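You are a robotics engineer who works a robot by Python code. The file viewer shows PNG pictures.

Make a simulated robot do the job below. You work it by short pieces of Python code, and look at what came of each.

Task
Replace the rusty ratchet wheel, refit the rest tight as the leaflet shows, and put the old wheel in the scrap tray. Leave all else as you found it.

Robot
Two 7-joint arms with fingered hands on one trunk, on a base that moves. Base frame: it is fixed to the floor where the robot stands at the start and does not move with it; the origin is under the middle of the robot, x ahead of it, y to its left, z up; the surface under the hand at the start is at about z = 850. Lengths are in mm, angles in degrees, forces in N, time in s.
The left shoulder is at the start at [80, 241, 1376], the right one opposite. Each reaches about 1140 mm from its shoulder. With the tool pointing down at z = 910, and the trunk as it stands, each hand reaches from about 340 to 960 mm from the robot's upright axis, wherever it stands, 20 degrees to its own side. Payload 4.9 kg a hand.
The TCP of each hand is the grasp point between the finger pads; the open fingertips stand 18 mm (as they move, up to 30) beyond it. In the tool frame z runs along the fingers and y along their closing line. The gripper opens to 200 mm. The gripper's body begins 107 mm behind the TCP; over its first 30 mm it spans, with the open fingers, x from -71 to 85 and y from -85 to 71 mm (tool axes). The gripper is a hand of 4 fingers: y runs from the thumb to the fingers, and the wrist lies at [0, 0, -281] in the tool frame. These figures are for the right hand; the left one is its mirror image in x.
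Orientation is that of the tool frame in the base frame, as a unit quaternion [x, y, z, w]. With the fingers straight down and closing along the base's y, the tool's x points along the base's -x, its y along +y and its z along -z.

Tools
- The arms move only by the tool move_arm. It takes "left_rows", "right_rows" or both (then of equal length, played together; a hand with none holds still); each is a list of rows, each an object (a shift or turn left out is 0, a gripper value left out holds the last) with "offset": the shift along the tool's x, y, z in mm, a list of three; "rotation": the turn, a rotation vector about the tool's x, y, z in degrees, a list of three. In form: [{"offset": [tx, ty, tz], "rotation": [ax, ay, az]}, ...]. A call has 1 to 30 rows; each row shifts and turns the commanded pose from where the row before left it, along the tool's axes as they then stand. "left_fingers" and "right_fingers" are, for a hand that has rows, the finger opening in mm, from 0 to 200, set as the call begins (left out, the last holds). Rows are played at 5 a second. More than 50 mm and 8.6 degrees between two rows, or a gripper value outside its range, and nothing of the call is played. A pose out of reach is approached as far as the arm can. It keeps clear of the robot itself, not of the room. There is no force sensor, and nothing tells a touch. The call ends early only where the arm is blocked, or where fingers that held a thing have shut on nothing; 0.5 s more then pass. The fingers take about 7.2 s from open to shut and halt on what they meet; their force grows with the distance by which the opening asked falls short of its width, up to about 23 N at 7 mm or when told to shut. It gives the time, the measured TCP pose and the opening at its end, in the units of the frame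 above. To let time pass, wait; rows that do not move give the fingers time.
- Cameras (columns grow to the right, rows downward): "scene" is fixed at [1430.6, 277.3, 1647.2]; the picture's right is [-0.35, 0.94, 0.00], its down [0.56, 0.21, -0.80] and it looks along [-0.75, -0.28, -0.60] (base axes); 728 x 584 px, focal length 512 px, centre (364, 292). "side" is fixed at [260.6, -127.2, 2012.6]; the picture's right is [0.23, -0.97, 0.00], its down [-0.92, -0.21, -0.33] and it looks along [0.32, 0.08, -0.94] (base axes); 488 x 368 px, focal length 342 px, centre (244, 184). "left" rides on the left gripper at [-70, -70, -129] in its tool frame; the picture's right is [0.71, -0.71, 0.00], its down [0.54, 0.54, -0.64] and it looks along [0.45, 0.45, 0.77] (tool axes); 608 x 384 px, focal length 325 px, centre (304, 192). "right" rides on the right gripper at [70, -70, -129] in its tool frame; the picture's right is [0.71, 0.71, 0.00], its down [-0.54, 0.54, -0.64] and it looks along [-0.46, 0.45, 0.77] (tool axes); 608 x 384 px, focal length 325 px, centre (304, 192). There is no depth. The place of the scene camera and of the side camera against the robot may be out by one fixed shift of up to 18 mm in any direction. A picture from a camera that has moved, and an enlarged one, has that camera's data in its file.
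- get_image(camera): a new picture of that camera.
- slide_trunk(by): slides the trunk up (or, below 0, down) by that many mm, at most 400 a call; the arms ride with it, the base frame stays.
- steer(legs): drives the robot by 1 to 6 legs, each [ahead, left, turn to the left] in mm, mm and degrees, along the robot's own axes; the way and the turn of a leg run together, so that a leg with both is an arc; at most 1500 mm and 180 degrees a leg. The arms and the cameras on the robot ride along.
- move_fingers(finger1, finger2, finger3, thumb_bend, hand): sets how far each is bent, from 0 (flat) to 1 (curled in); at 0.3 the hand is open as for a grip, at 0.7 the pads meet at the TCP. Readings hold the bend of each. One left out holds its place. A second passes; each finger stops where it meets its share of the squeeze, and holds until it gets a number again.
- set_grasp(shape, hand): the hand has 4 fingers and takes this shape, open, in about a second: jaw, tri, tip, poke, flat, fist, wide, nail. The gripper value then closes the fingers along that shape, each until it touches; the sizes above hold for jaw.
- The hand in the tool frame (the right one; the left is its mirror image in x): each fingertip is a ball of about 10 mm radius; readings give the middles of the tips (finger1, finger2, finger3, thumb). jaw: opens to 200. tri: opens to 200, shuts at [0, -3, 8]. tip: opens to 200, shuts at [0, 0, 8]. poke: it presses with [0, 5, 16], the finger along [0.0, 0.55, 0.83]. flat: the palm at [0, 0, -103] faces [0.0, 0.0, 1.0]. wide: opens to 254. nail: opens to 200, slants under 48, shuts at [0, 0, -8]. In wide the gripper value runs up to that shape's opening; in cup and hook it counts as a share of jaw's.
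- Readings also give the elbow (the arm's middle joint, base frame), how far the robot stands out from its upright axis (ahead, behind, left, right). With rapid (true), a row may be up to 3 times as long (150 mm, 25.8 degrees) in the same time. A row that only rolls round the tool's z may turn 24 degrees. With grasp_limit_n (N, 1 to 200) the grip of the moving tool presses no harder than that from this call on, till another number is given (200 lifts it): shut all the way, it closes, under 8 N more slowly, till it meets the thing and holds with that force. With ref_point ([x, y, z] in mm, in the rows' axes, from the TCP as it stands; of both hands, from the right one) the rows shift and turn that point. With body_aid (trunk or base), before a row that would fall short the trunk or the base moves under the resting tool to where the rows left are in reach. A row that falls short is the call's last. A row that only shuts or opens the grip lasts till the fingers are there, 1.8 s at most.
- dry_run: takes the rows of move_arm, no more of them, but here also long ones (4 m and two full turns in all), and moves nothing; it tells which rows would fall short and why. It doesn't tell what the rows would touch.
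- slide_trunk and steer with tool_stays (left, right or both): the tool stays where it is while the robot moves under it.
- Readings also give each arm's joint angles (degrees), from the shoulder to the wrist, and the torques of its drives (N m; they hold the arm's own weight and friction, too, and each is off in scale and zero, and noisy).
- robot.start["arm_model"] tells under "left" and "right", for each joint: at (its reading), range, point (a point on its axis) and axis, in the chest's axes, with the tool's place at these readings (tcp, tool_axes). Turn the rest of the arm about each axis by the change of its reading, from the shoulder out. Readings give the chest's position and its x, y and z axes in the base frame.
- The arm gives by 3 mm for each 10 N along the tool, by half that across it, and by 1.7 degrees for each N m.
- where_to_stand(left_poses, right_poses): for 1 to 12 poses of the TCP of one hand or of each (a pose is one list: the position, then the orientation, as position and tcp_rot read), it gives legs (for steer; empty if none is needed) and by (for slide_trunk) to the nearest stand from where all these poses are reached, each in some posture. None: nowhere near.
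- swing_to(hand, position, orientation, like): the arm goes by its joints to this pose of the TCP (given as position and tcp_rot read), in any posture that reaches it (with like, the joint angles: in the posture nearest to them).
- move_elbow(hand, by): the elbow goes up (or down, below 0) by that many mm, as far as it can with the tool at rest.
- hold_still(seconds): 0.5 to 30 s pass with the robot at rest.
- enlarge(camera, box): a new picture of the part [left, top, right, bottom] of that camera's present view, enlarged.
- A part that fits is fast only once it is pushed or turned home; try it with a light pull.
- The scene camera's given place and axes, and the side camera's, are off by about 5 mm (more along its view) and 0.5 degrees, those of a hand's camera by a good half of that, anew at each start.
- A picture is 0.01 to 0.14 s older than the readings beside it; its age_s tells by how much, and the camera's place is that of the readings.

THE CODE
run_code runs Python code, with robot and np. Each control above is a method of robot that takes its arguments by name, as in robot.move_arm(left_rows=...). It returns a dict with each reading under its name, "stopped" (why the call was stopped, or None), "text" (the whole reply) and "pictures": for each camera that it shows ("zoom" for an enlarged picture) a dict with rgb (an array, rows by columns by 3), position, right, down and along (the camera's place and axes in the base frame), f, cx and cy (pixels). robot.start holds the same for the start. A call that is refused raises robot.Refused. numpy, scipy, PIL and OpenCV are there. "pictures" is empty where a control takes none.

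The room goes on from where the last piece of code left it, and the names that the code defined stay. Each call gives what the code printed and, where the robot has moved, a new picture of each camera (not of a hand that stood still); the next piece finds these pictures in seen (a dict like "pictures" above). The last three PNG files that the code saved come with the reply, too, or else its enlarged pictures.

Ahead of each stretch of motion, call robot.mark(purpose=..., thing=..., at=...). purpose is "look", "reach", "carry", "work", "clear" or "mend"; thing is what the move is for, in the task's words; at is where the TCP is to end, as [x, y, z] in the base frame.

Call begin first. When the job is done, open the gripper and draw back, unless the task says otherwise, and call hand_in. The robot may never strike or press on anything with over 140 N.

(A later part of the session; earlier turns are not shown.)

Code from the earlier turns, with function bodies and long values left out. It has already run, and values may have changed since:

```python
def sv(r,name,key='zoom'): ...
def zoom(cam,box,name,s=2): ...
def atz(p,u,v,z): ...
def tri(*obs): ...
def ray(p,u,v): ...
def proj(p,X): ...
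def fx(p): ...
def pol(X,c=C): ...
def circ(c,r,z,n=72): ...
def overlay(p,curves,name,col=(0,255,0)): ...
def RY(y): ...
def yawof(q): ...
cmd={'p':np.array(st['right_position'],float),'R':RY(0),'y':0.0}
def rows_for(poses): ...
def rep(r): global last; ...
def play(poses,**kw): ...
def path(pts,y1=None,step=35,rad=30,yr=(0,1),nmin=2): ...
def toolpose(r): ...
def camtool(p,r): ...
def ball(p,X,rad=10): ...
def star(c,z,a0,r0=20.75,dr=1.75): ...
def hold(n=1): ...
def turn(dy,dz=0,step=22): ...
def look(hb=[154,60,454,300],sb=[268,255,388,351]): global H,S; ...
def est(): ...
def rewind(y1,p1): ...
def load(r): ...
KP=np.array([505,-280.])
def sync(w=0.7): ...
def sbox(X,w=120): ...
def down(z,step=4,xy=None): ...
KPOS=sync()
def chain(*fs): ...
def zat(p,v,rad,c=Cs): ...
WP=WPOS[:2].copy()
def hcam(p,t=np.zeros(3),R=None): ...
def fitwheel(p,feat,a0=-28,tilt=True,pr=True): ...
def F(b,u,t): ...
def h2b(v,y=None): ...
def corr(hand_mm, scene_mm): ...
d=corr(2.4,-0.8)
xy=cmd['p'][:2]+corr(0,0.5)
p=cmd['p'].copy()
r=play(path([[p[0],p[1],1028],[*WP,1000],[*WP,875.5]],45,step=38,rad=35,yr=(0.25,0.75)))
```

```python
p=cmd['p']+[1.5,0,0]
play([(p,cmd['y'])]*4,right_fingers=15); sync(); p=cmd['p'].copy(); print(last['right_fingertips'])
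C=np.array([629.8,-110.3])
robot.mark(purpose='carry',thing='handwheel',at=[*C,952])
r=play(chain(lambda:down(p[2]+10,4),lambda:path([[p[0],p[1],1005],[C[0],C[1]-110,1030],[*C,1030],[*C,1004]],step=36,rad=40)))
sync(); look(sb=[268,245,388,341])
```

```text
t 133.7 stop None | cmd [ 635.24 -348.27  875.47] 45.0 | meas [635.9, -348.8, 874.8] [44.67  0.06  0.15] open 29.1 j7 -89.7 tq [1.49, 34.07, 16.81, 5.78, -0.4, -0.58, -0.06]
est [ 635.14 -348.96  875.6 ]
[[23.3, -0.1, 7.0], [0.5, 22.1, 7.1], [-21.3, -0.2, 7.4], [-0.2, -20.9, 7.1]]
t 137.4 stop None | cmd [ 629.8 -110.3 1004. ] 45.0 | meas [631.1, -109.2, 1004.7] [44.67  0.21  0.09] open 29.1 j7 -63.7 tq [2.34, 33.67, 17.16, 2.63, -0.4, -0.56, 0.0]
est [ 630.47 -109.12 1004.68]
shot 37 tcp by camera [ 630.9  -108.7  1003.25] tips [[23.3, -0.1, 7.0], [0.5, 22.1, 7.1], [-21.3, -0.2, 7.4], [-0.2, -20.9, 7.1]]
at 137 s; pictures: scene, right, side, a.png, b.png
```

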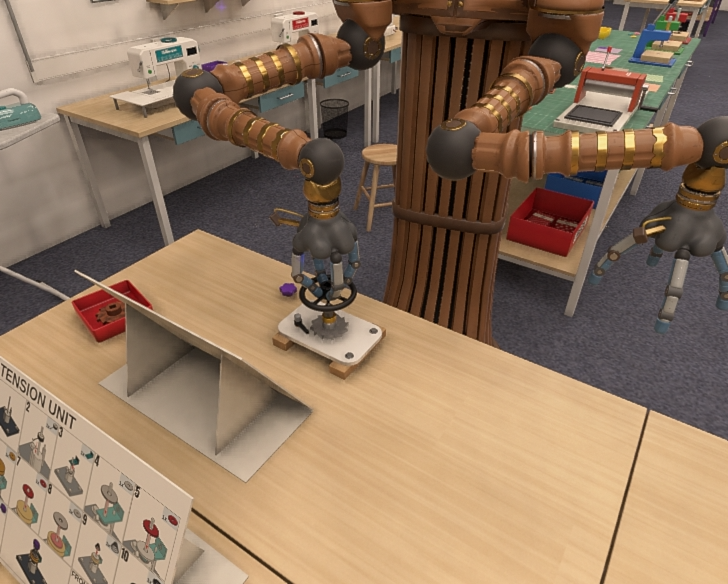

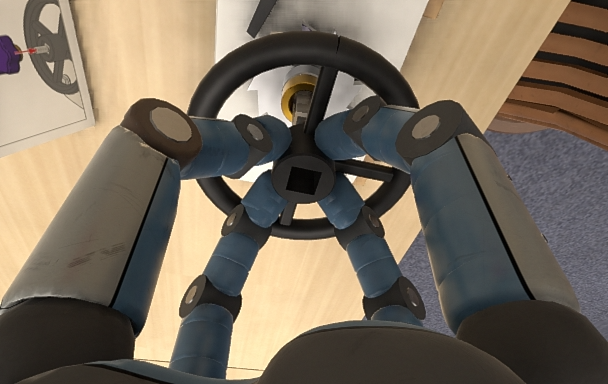

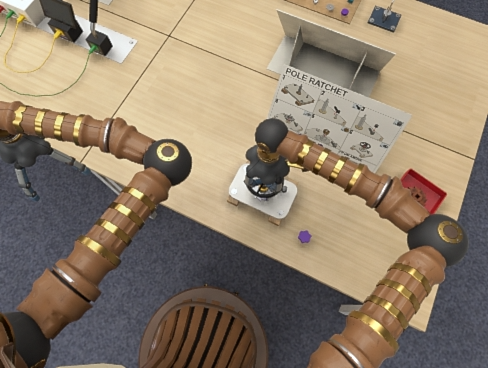

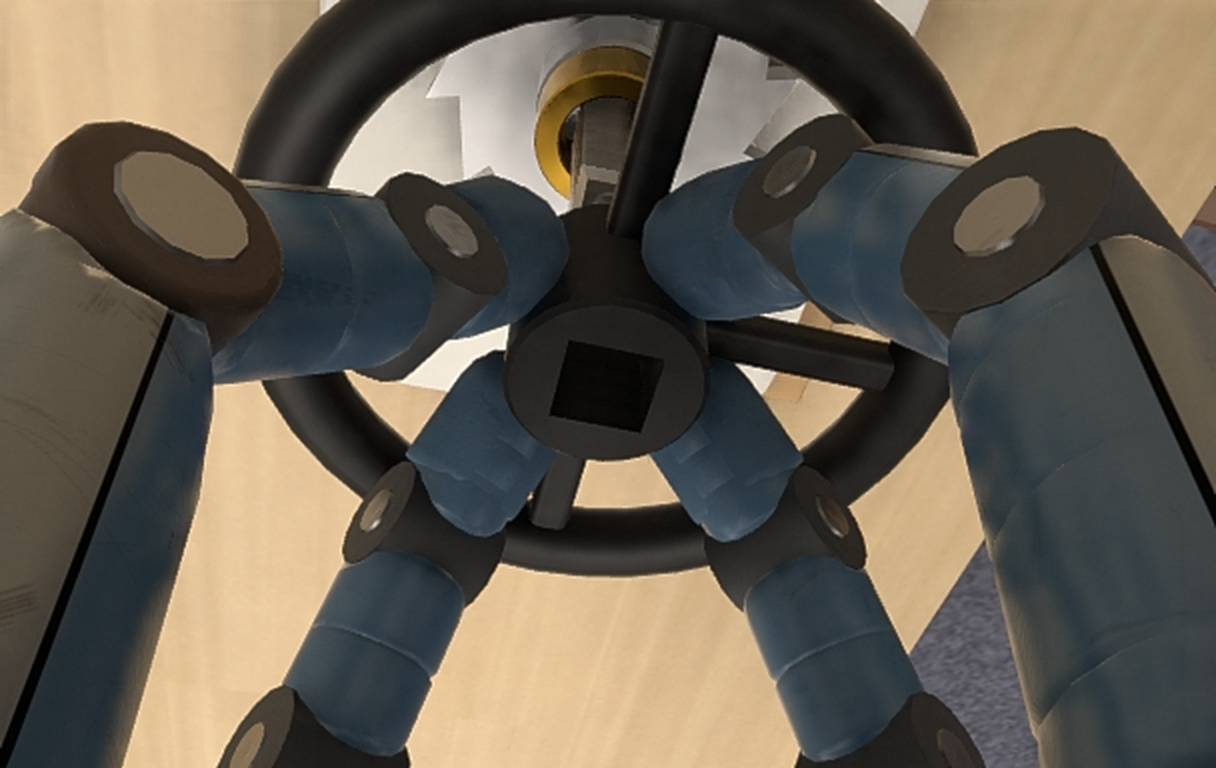

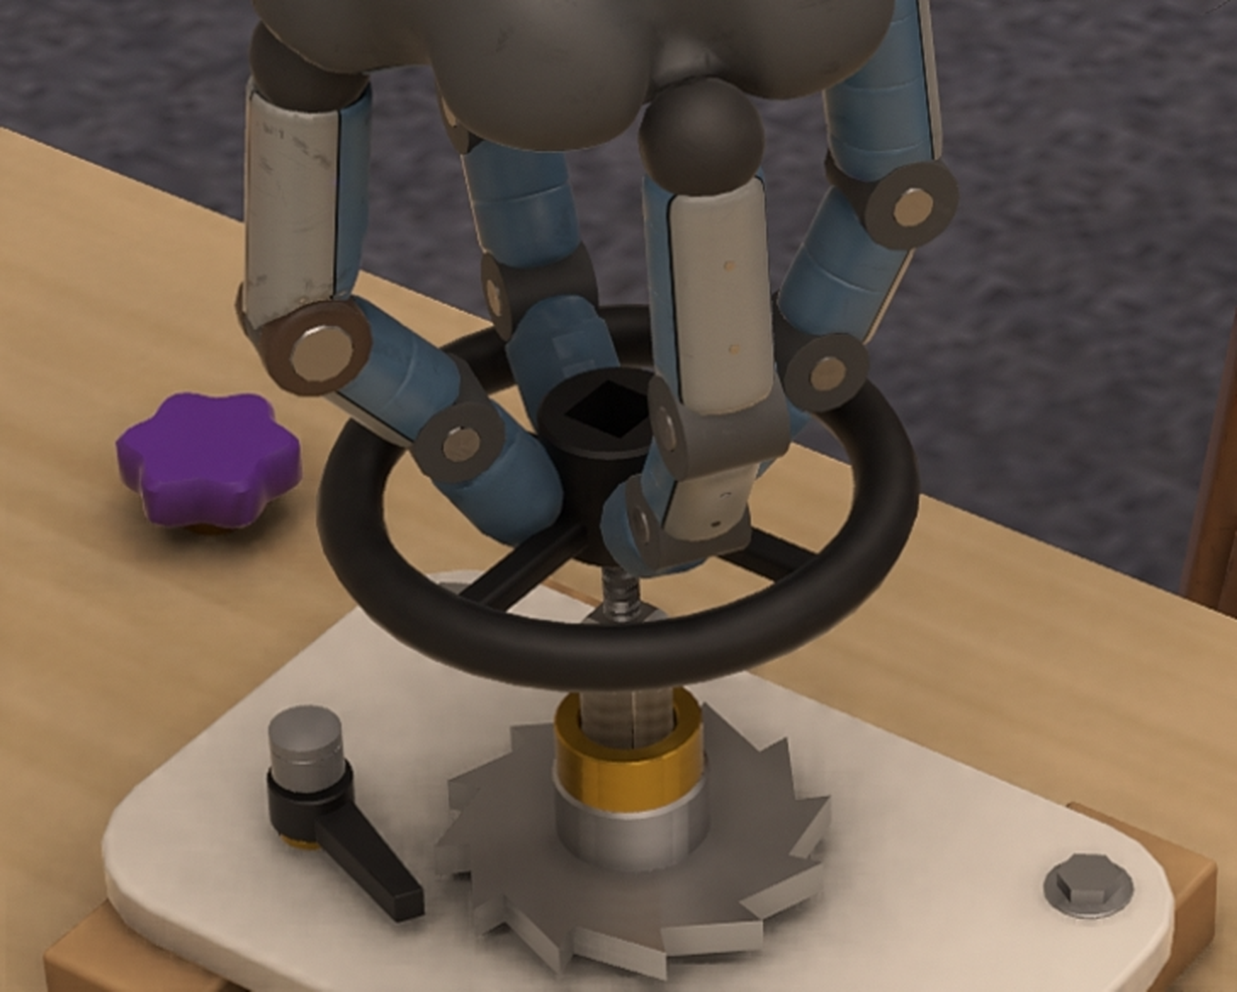

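```python
xy=cmd['p'][:2]+corr(-0.4,-0.2)
ps=[(p,46.0) for p,y in down(982.5,7,xy)]
r=play(ps); print(est(),load(r)); look(sb=[268,245,388,341])
```

```text
t 138.6 stop None | cmd [ 630.67 -109.51  982.5 ] 46.0 | meas [631.8, -108.7, 981.7] [45.65  0.21  0.09] open 29.1 j7 -65.1 tq [0.8, 33.98, 16.93, 2.99, -0.35, -0.7, -0.04]
[ 630.83 -108.59  982.03] 50.91
shot 38 tcp by camera [ 630.91 -108.11  980.95] tips [[23.3, -0.1, 7.0], [0.5, 22.1, 7.1], [-21.3, -0.2, 7.4], [-0.2, -20.9, 7.1]]
at 139 s; pictures: scene, right, side, a.png, b.png
```

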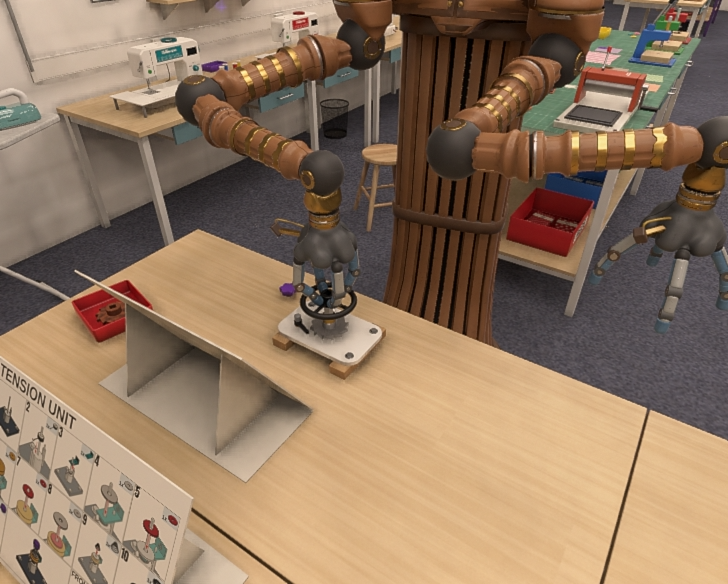

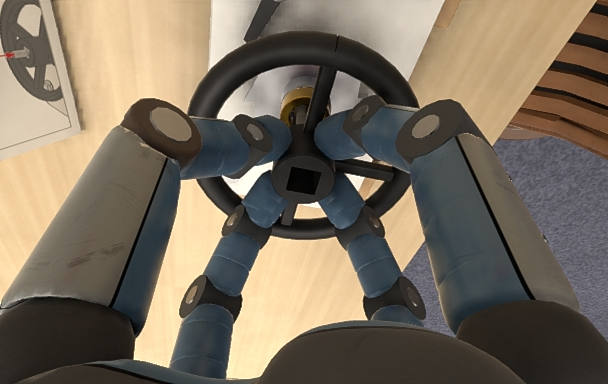

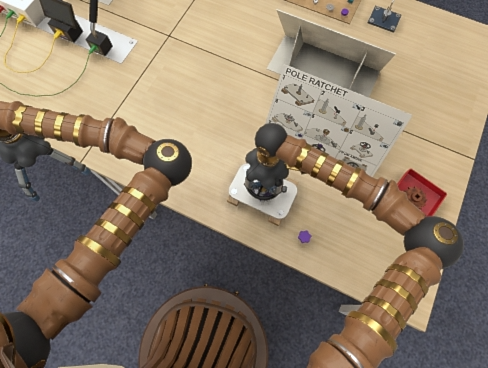

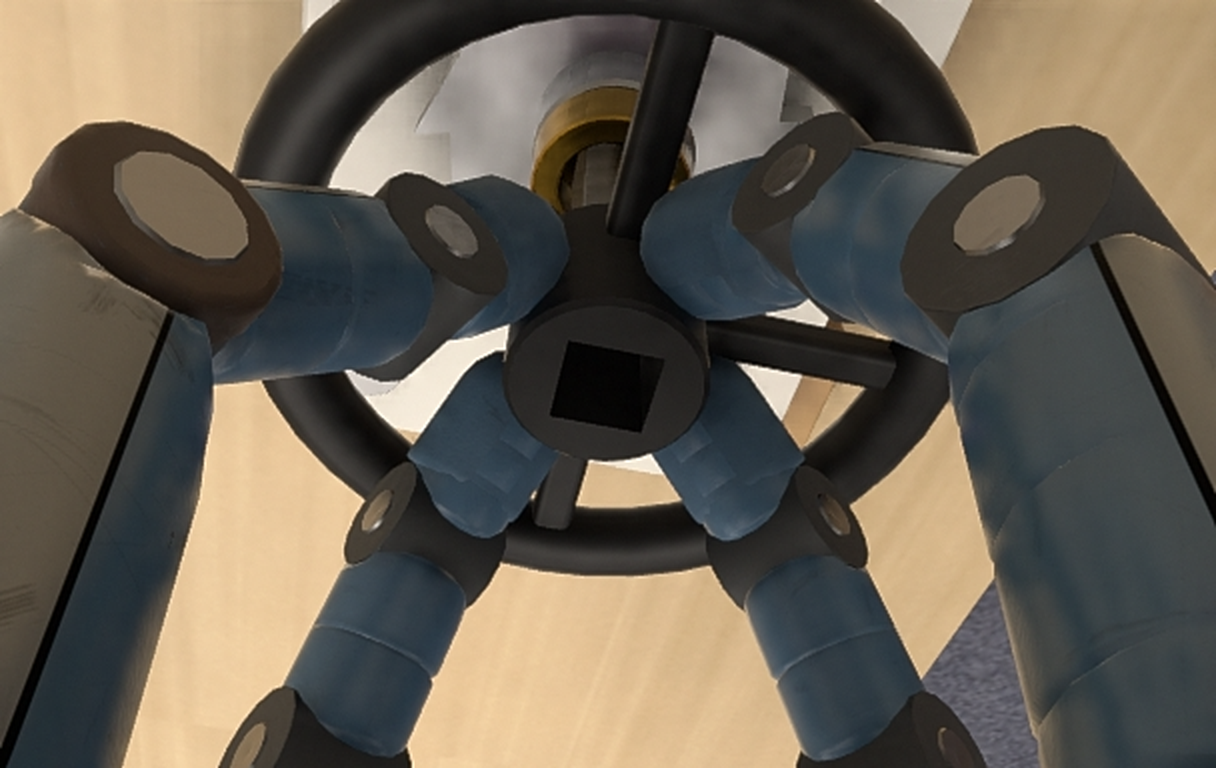

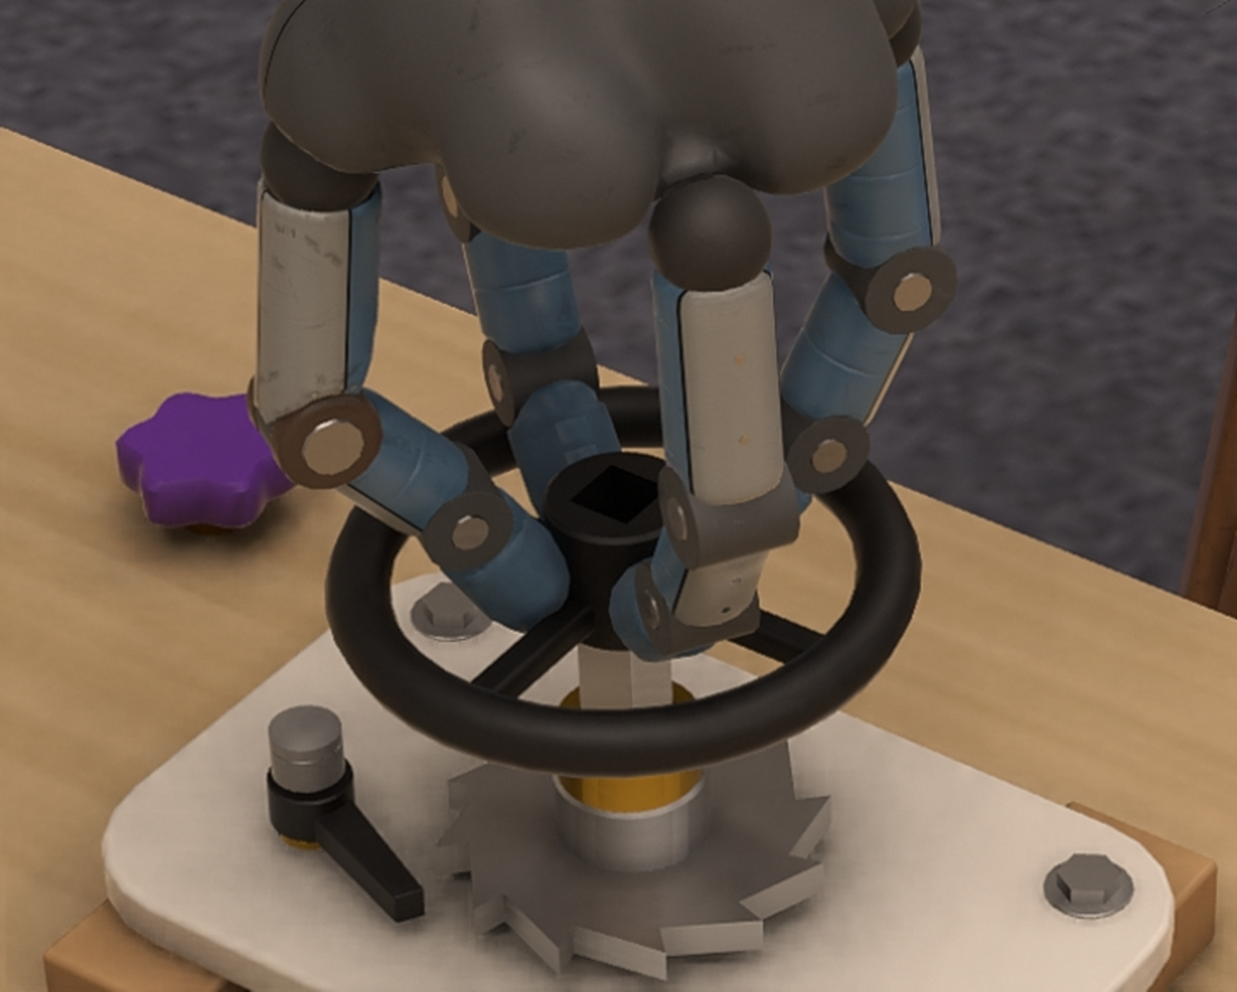

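```python
xy=cmd['p'][:2]+corr(0.4,-0.7)
r=play(chain(lambda:down(981,3,xy),lambda:down(972,3))); print(est(),load(r)); look(sb=[268,245,388,341])
```

```text
t 139.9 stop None | cmd [ 630.29 -110.46  972.  ] 46.0 | meas [633.0, -110.4, 971.8] [45.65  0.21  0.09] open 29.1 j7 -65.2 tq [1.68, 33.19, 17.44, 4.11, -0.32, -0.65, -0.01]
[ 631.28 -110.24  971.23] 50.629999999999995
shot 39 tcp by camera [ 630.61 -109.71  969.25] tips [[23.3, -0.1, 7.0], [0.5, 22.1, 7.1], [-21.3, -0.2, 7.4], [-0.2, -20.9, 7.1]]
at 140 s; pictures: scene, right, side, a.png, b.png
```

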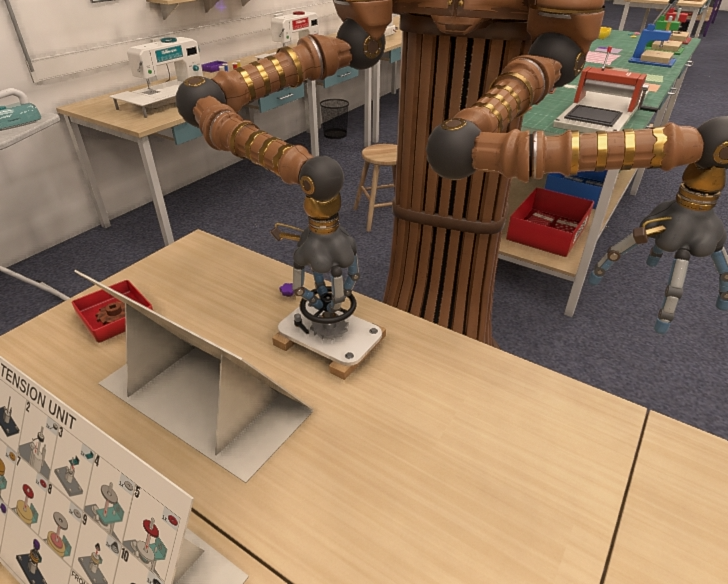

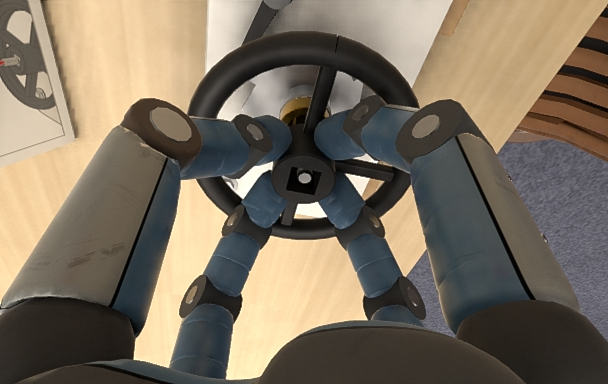

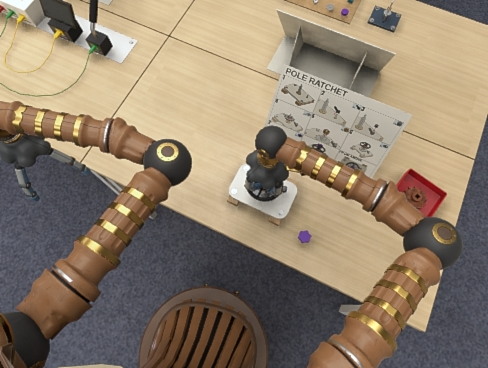

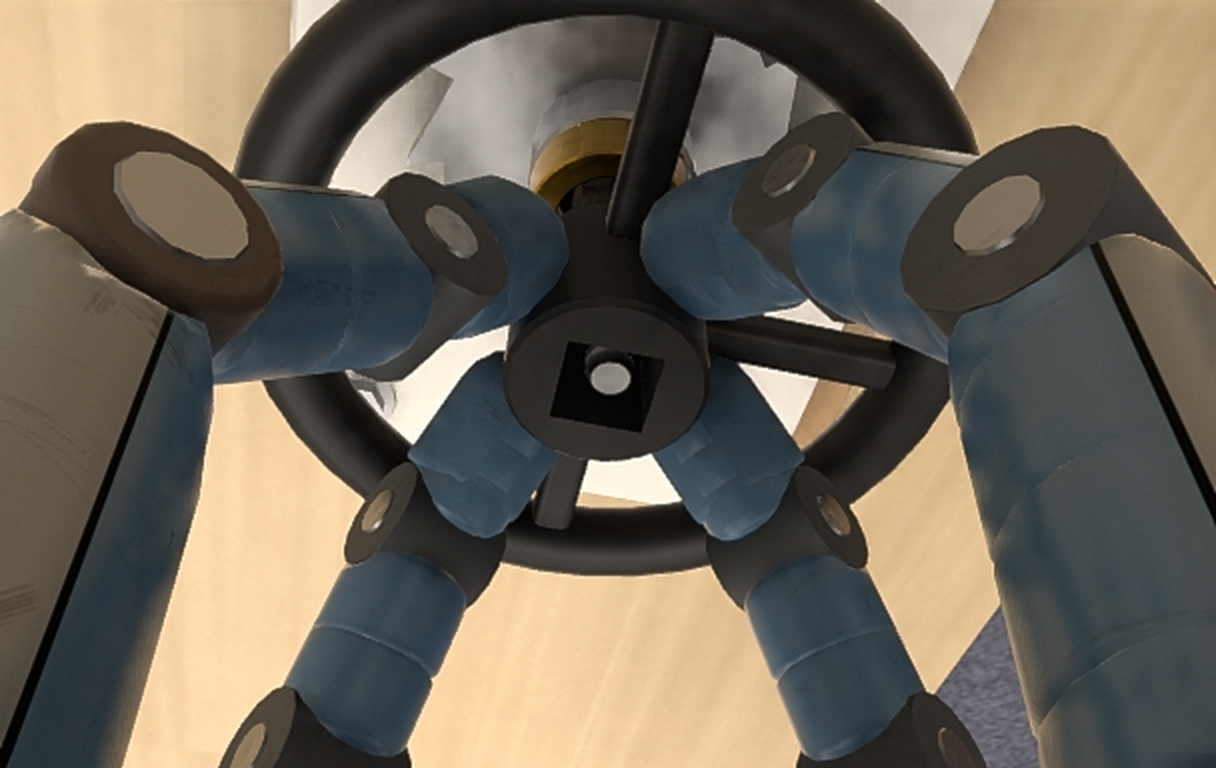

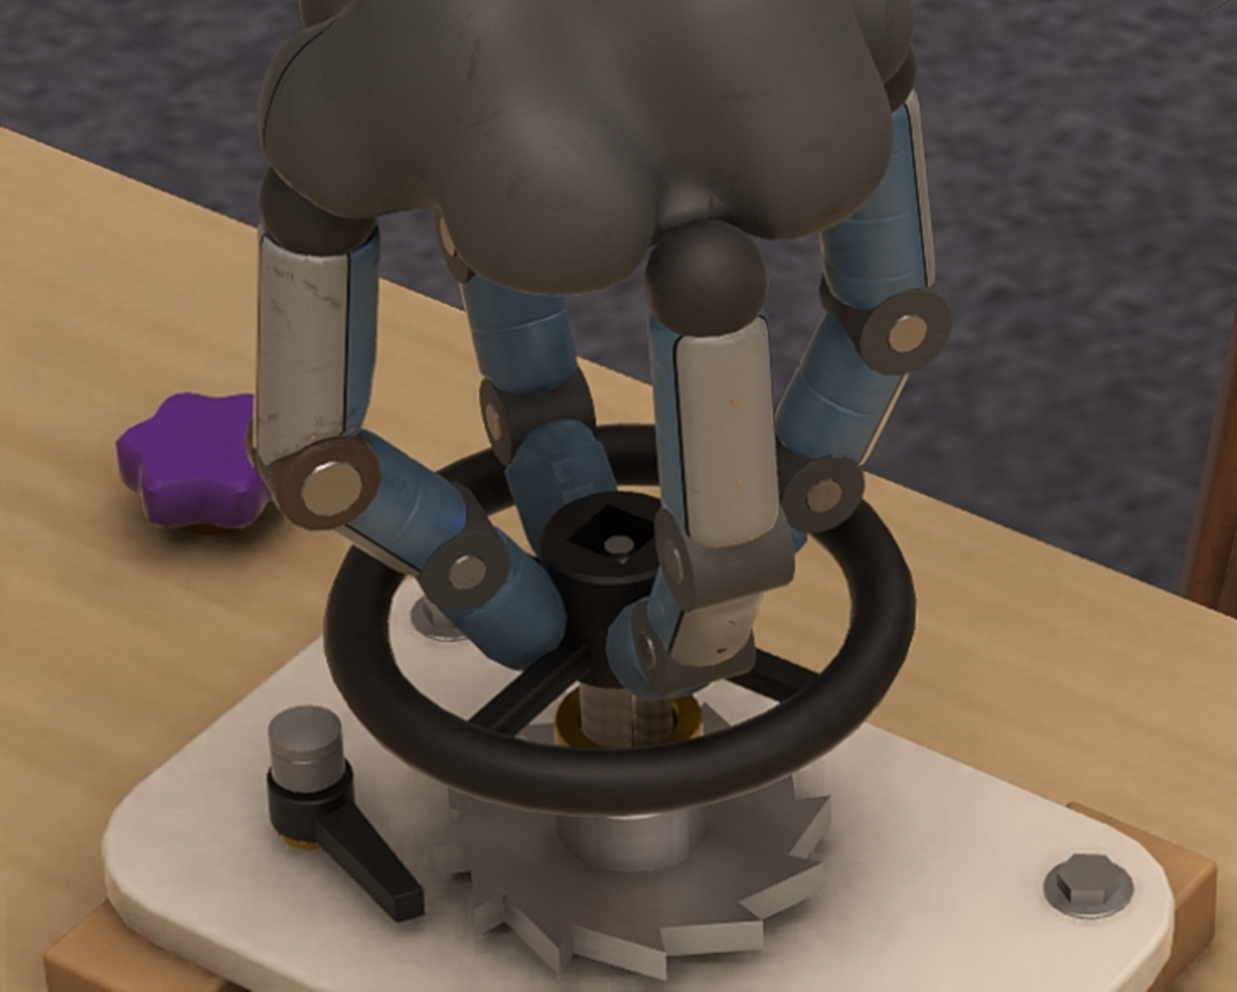

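```python
sync(); xy=cmd['p'][:2]+corr(0.4,0.3)
r=play(chain(lambda:down(957,7,xy),lambda:down(949,3))); print(est(),load(r)); look()
KS=zoom('side',[285,222,325,252],'c.png',1)
```

```text
est [ 631.28 -110.24  971.23]
t 141.3 stop None | cmd [ 630.58 -110.16  949.  ] 46.0 | meas [631.3, -110.4, 951.9] [45.65  0.26 -0.02] open 29.2 j7 -65.5 tq [0.28, 31.17, 14.3, 3.63, -0.17, -0.44, 0.04]
[ 631.13 -110.71  951.94] 45.47
shot 40 tcp by camera [ 632.01 -110.65  950.57] tips [[23.3, -0.1, 7.0], [0.5, 22.1, 7.1], [-21.3, -0.2, 7.4], [-0.2, -20.9, 7.1]]
at 141 s; pictures: scene, right, side, a.png, b.png, c.png
```

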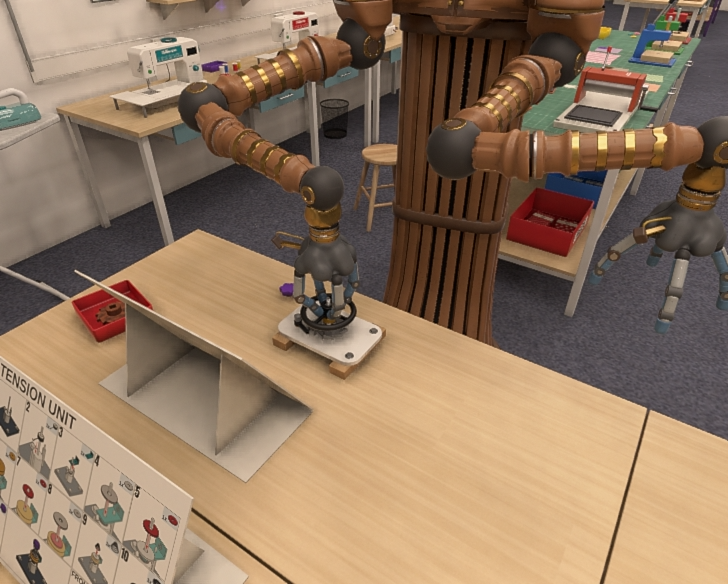

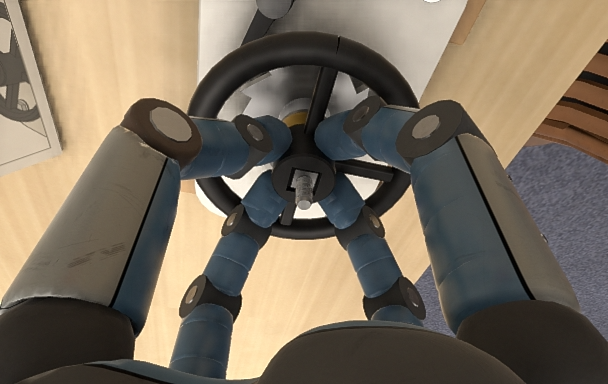

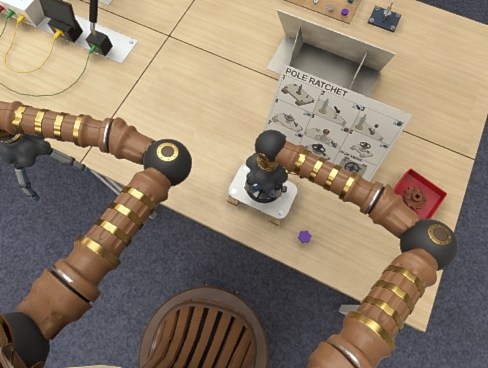

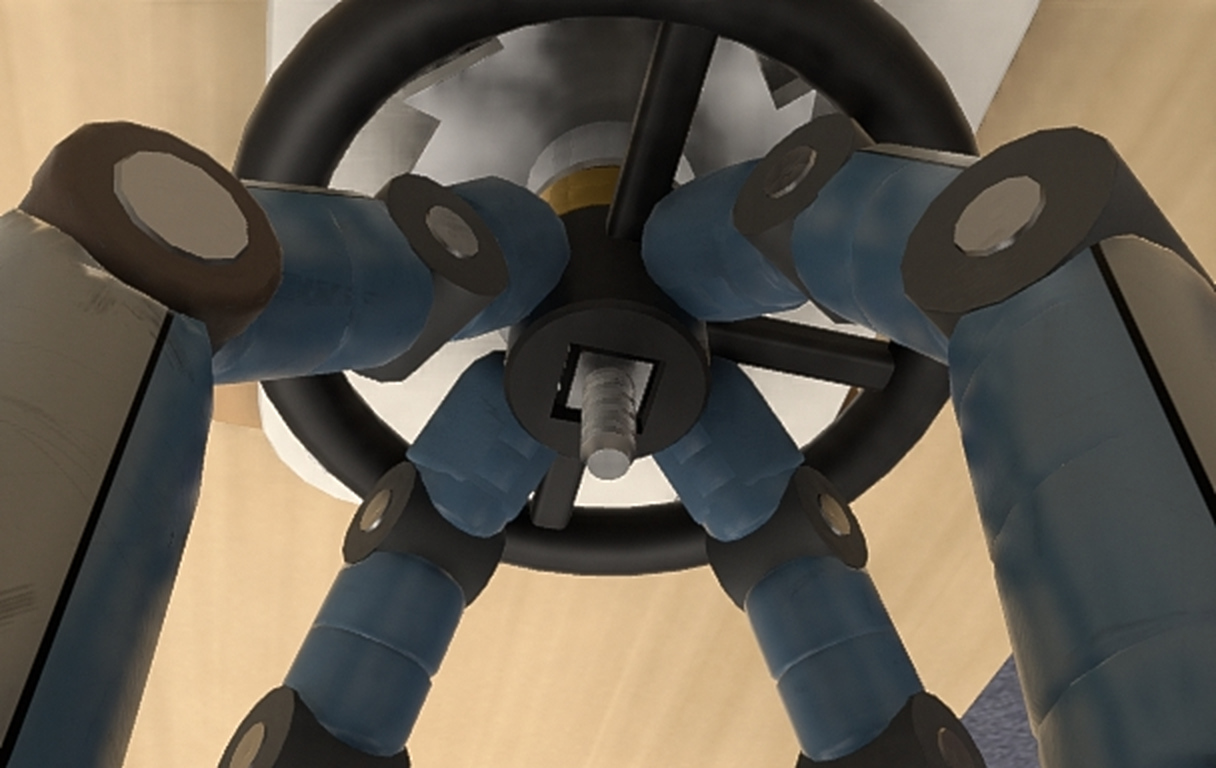

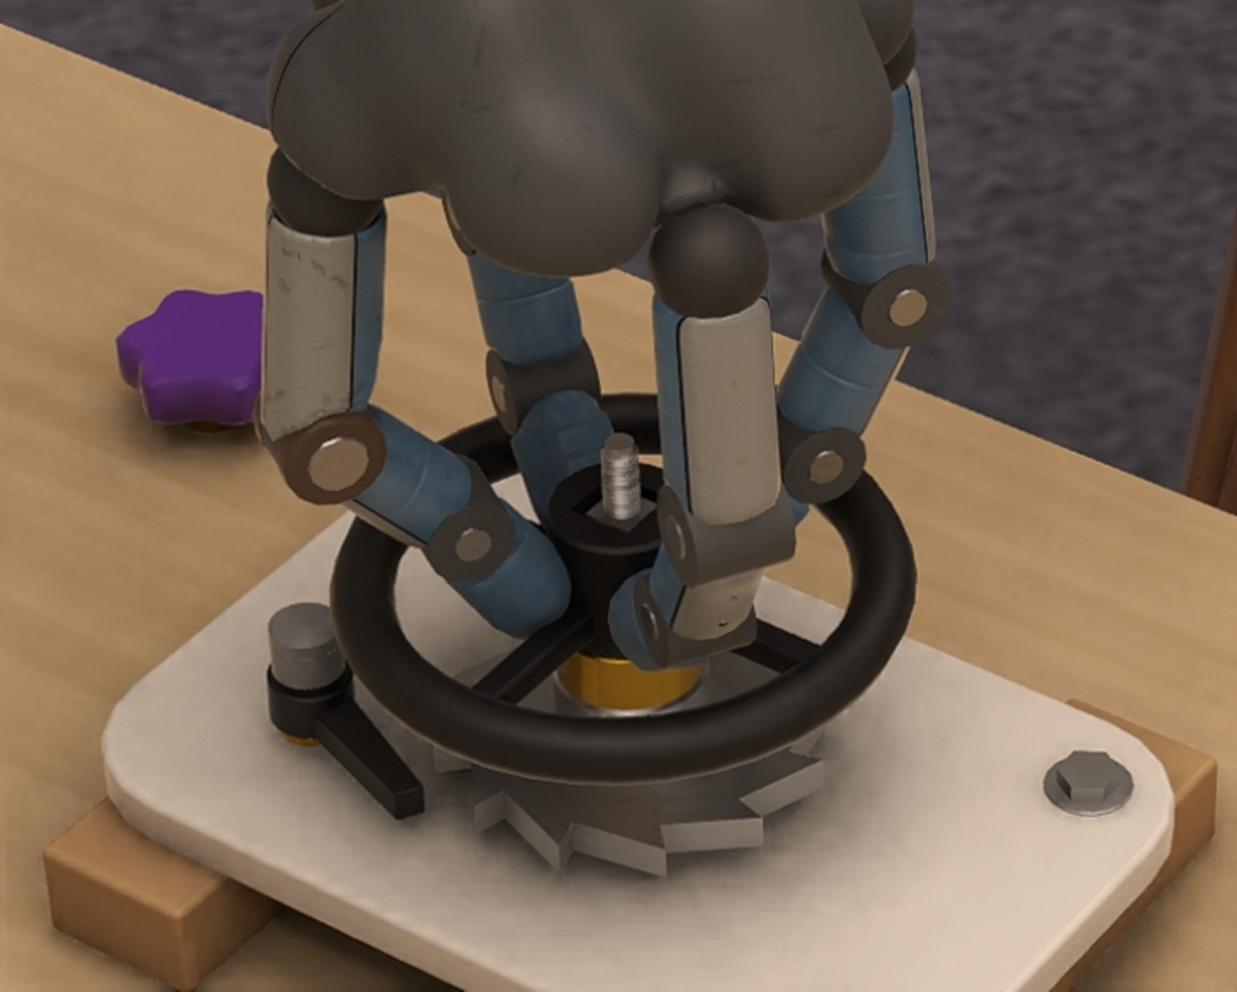

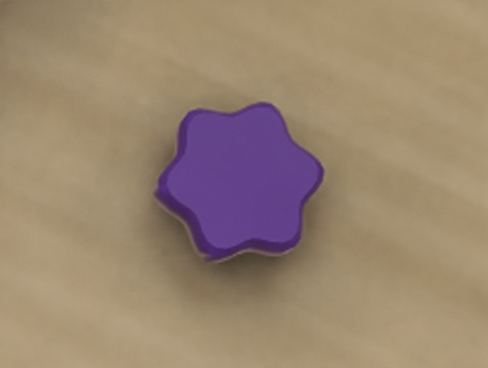

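```python
robot.mark(purpose='clear',thing='handwheel',at=[630,-110,1010])
p=cmd['p'].copy()
play([(p+[0,0,d],cmd['y']) for d in (3,4,5)],right_fingers=60); sync(); p=cmd['p'].copy()
robot.mark(purpose='reach',thing='knob',at=[*KPOS[:2],871.5])
r=play(path([[p[0],p[1],1025],[*KPOS[:2],990],[*KPOS[:2],872]],95,step=38,rad=35,yr=(0.25,0.8)))
sync(); look(sb=sbox([*KP,880]))
```

```text
t 143.0 stop None | cmd [ 630.58 -110.16  954.  ] 46.0 | meas [631.2, -110.6, 953.3] [45.65  0.21  0.09] open 60.1 j7 -65.6 tq [1.79, 32.39, 15.48, 3.42, -0.51, -0.72, -0.05]
est [ 630.33 -111.04  954.28]
t 146.7 stop None | cmd [ 504.52 -280.34  872.  ] 95.0 | meas [504.3, -279.4, 871.1] [94.62 -0.16 -0.01] open 60.5 j7 -119.3 tq [1.05, 28.18, 14.22, 7.41, -0.46, -0.7, -0.01]
est [ 503.98 -279.67  871.84]
shot 41 tcp by camera [ 504.07 -278.9   871.19] tips [[38.3, 0.3, 8.4], [0.0, 40.6, 8.3], [-39.5, 0.4, 8.1], [0.6, -39.1, 7.9]]
at 147 s; pictures: scene, right, side, a.png, b.png
```

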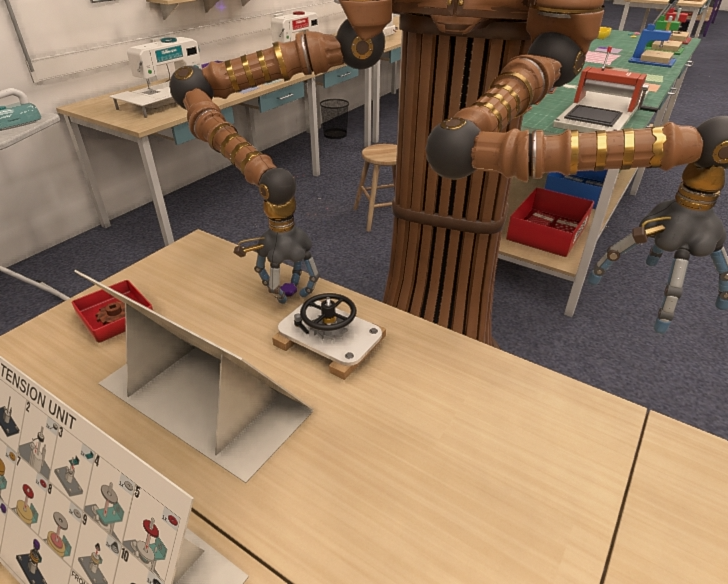

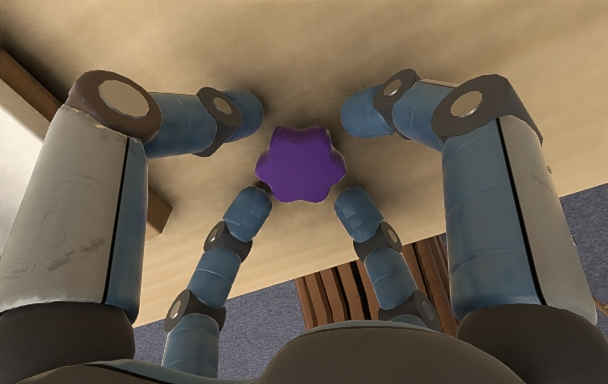

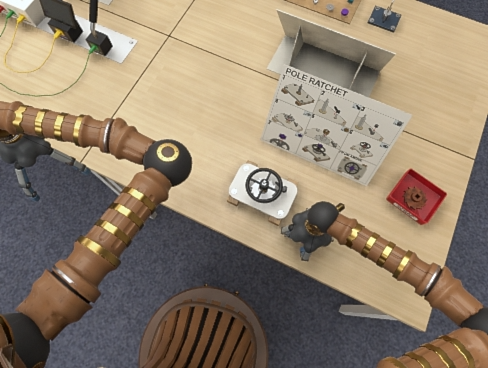

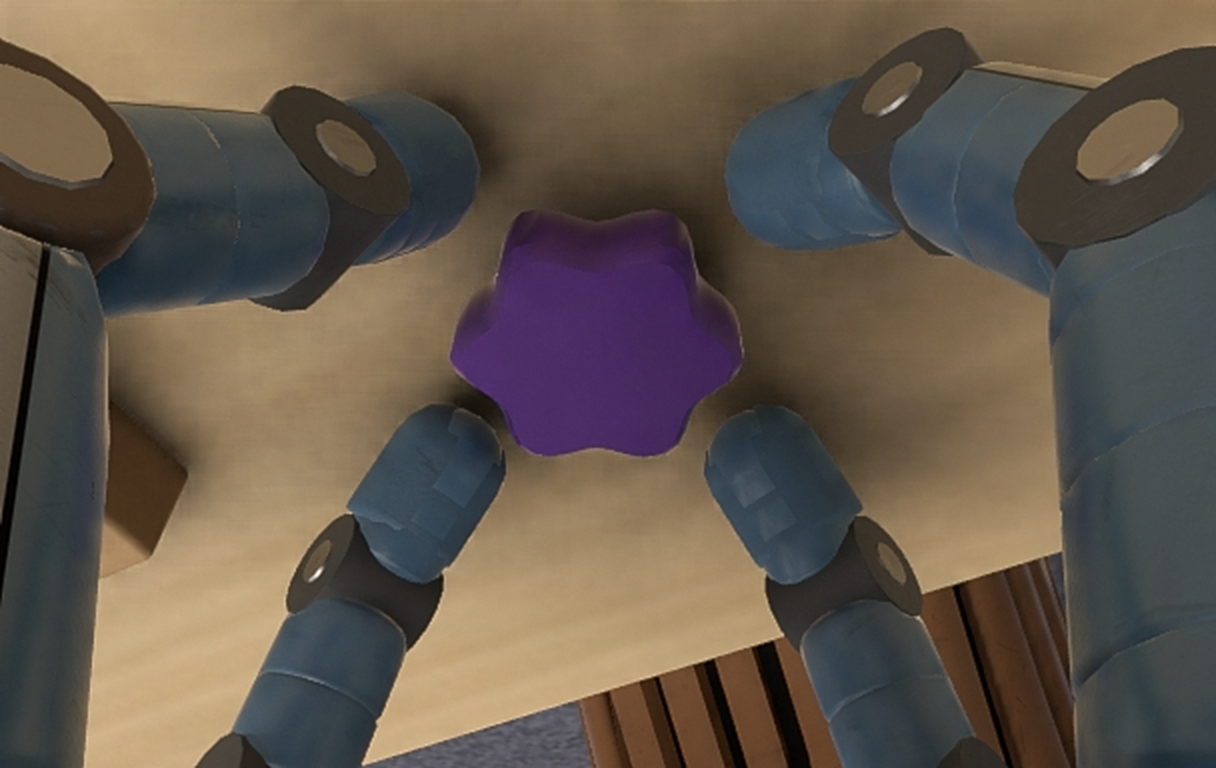

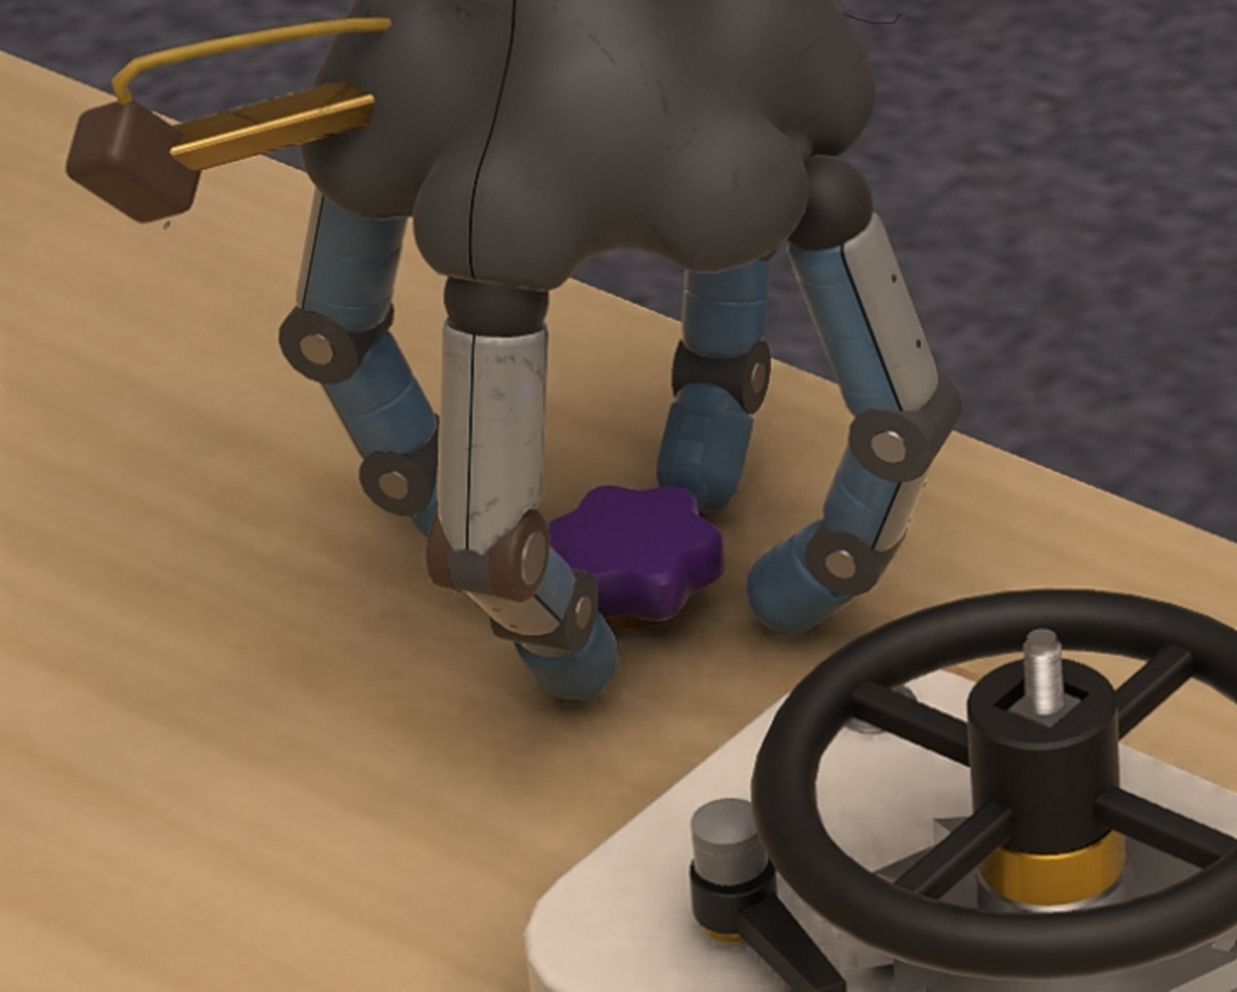

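```python
p=cmd['p']+[1.2,0,0]
play([(p,cmd['y'])]*4,right_fingers=25); sync(); p=cmd['p'].copy(); print(last['right_fingertips'])
C=np.array([630.0,-110.0])
robot.mark(purpose='carry',thing='knob',at=[*C,983])
r=play(chain(lambda:down(p[2]+10,4),lambda:path([[p[0],p[1],990],[C[0]-45,C[1]-60,1028],[*C,1026],[*C,999]],78,step=36,rad=40,yr=(0.2,0.8))))
sync(); look(sb=[268,245,388,341])
```

```text
t 147.9 stop None | cmd [ 505.34 -279.87  871.89] 95.0 | meas [507.2, -279.2, 871.4] [94.62 -0.16 -0.01] open 38.1 j7 -119.4 tq [1.76, 28.87, 13.83, 7.33, -0.45, -0.56, 0.0]
est [ 506.03 -280.27  871.54]
[[26.6, -0.6, 7.9], [0.0, 27.6, 7.0], [-26.6, -0.6, 8.3], [-0.3, -25.7, 6.6]]
t 151.4 stop None | cmd [ 630. -110.  999.] 78.0 | meas [631.7, -110.7, 998.6] [77.82  0.02  0.16] open 38.1 j7 -96.6 tq [1.54, 33.44, 17.55, 2.31, -0.49, -0.47, -0.01]
est [ 630.64 -110.57  998.79]
shot 42 tcp by camera [ 630.28 -109.57  997.58] tips [[26.6, -0.6, 7.9], [0.0, 27.6, 7.0], [-26.6, -0.6, 8.3], [-0.3, -25.7, 6.6]]
at 151 s; pictures: scene, right, side, a.png, b.png
```

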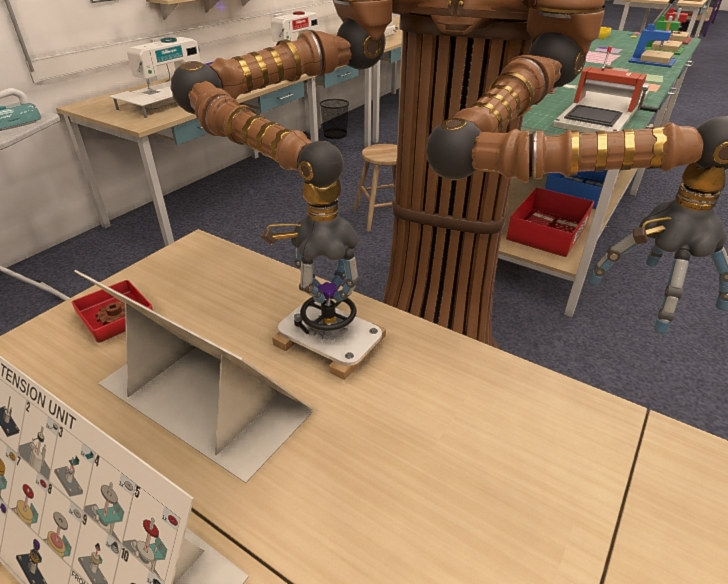

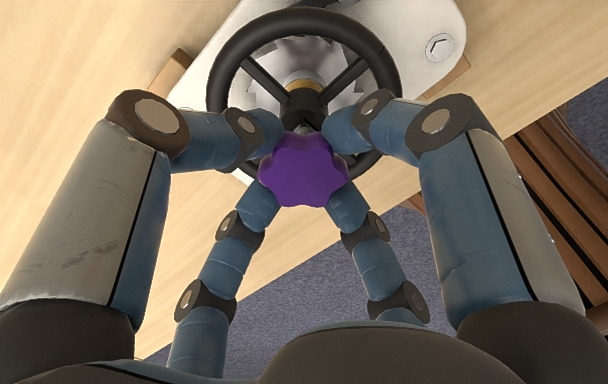

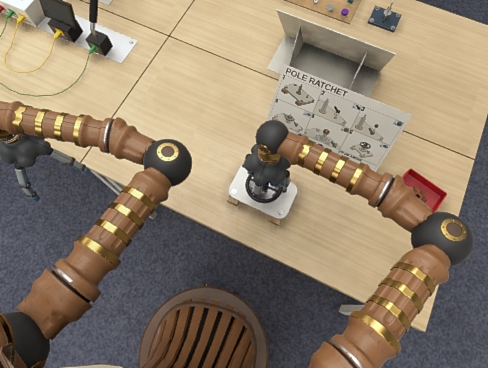

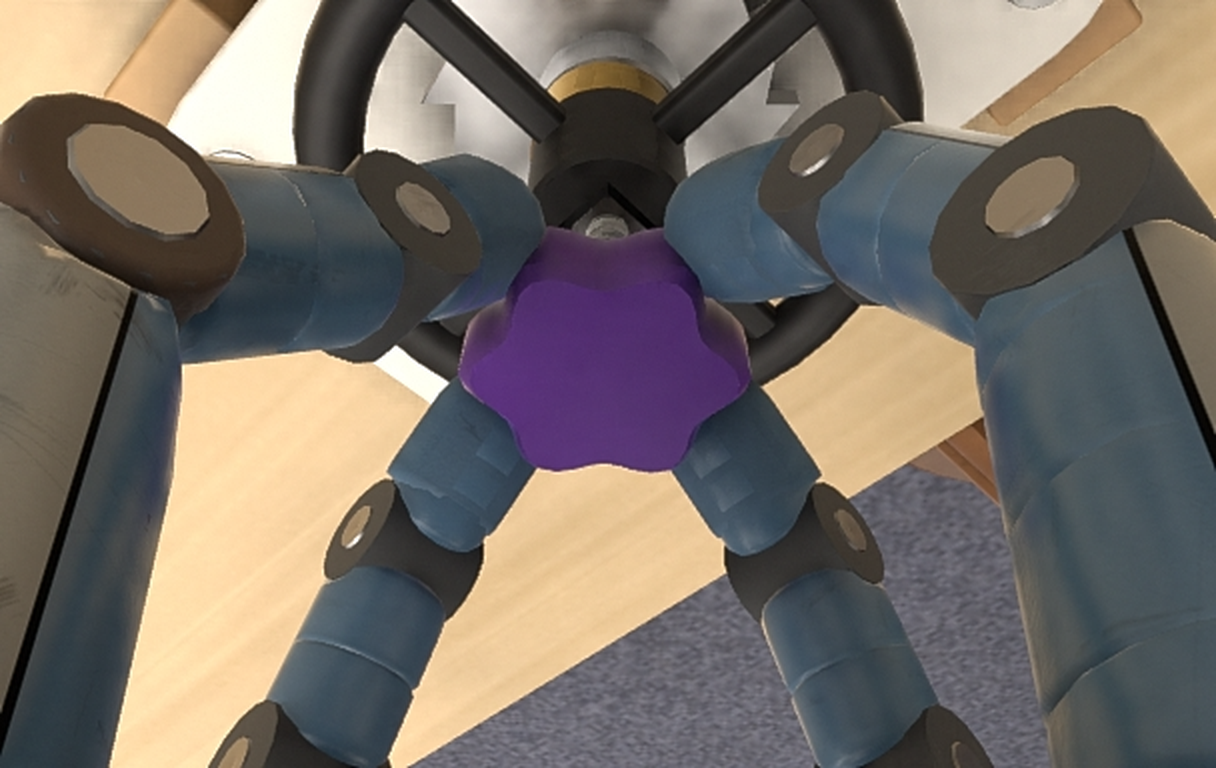

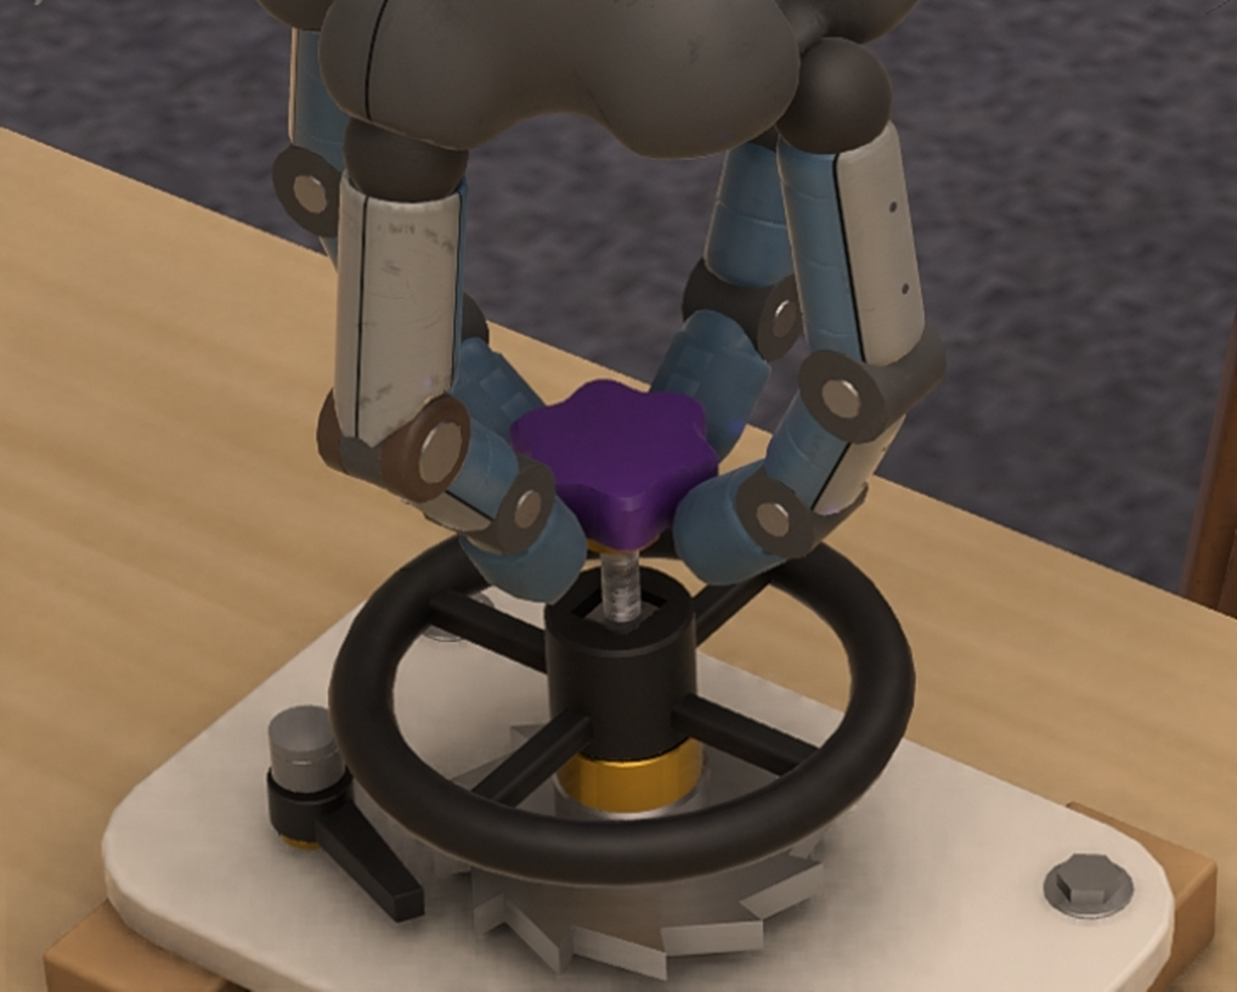

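```python
r=play(down(981,3.2)); print(est(),load(r)); look()
```

```text
t 152.8 stop None | cmd [ 630.45 -110.4   981.  ] 78.0 | meas [631.9, -109.9, 982.8] [77.82 -0.25 -0.05] open 37.8 j7 -96.6 tq [0.29, 30.64, 14.45, 2.67, -0.27, 0.11, 0.03]
[ 630.74 -109.93  983.47] 45.09
shot 43 tcp by camera [ 630.28 -109.08  982.74] tips [[26.6, -0.6, 7.9], [0.0, 27.6, 7.0], [-27.1, -0.5, 6.5], [-0.3, -25.7, 6.6]]
at 153 s; pictures: scene, right, side, a.png, b.png
```

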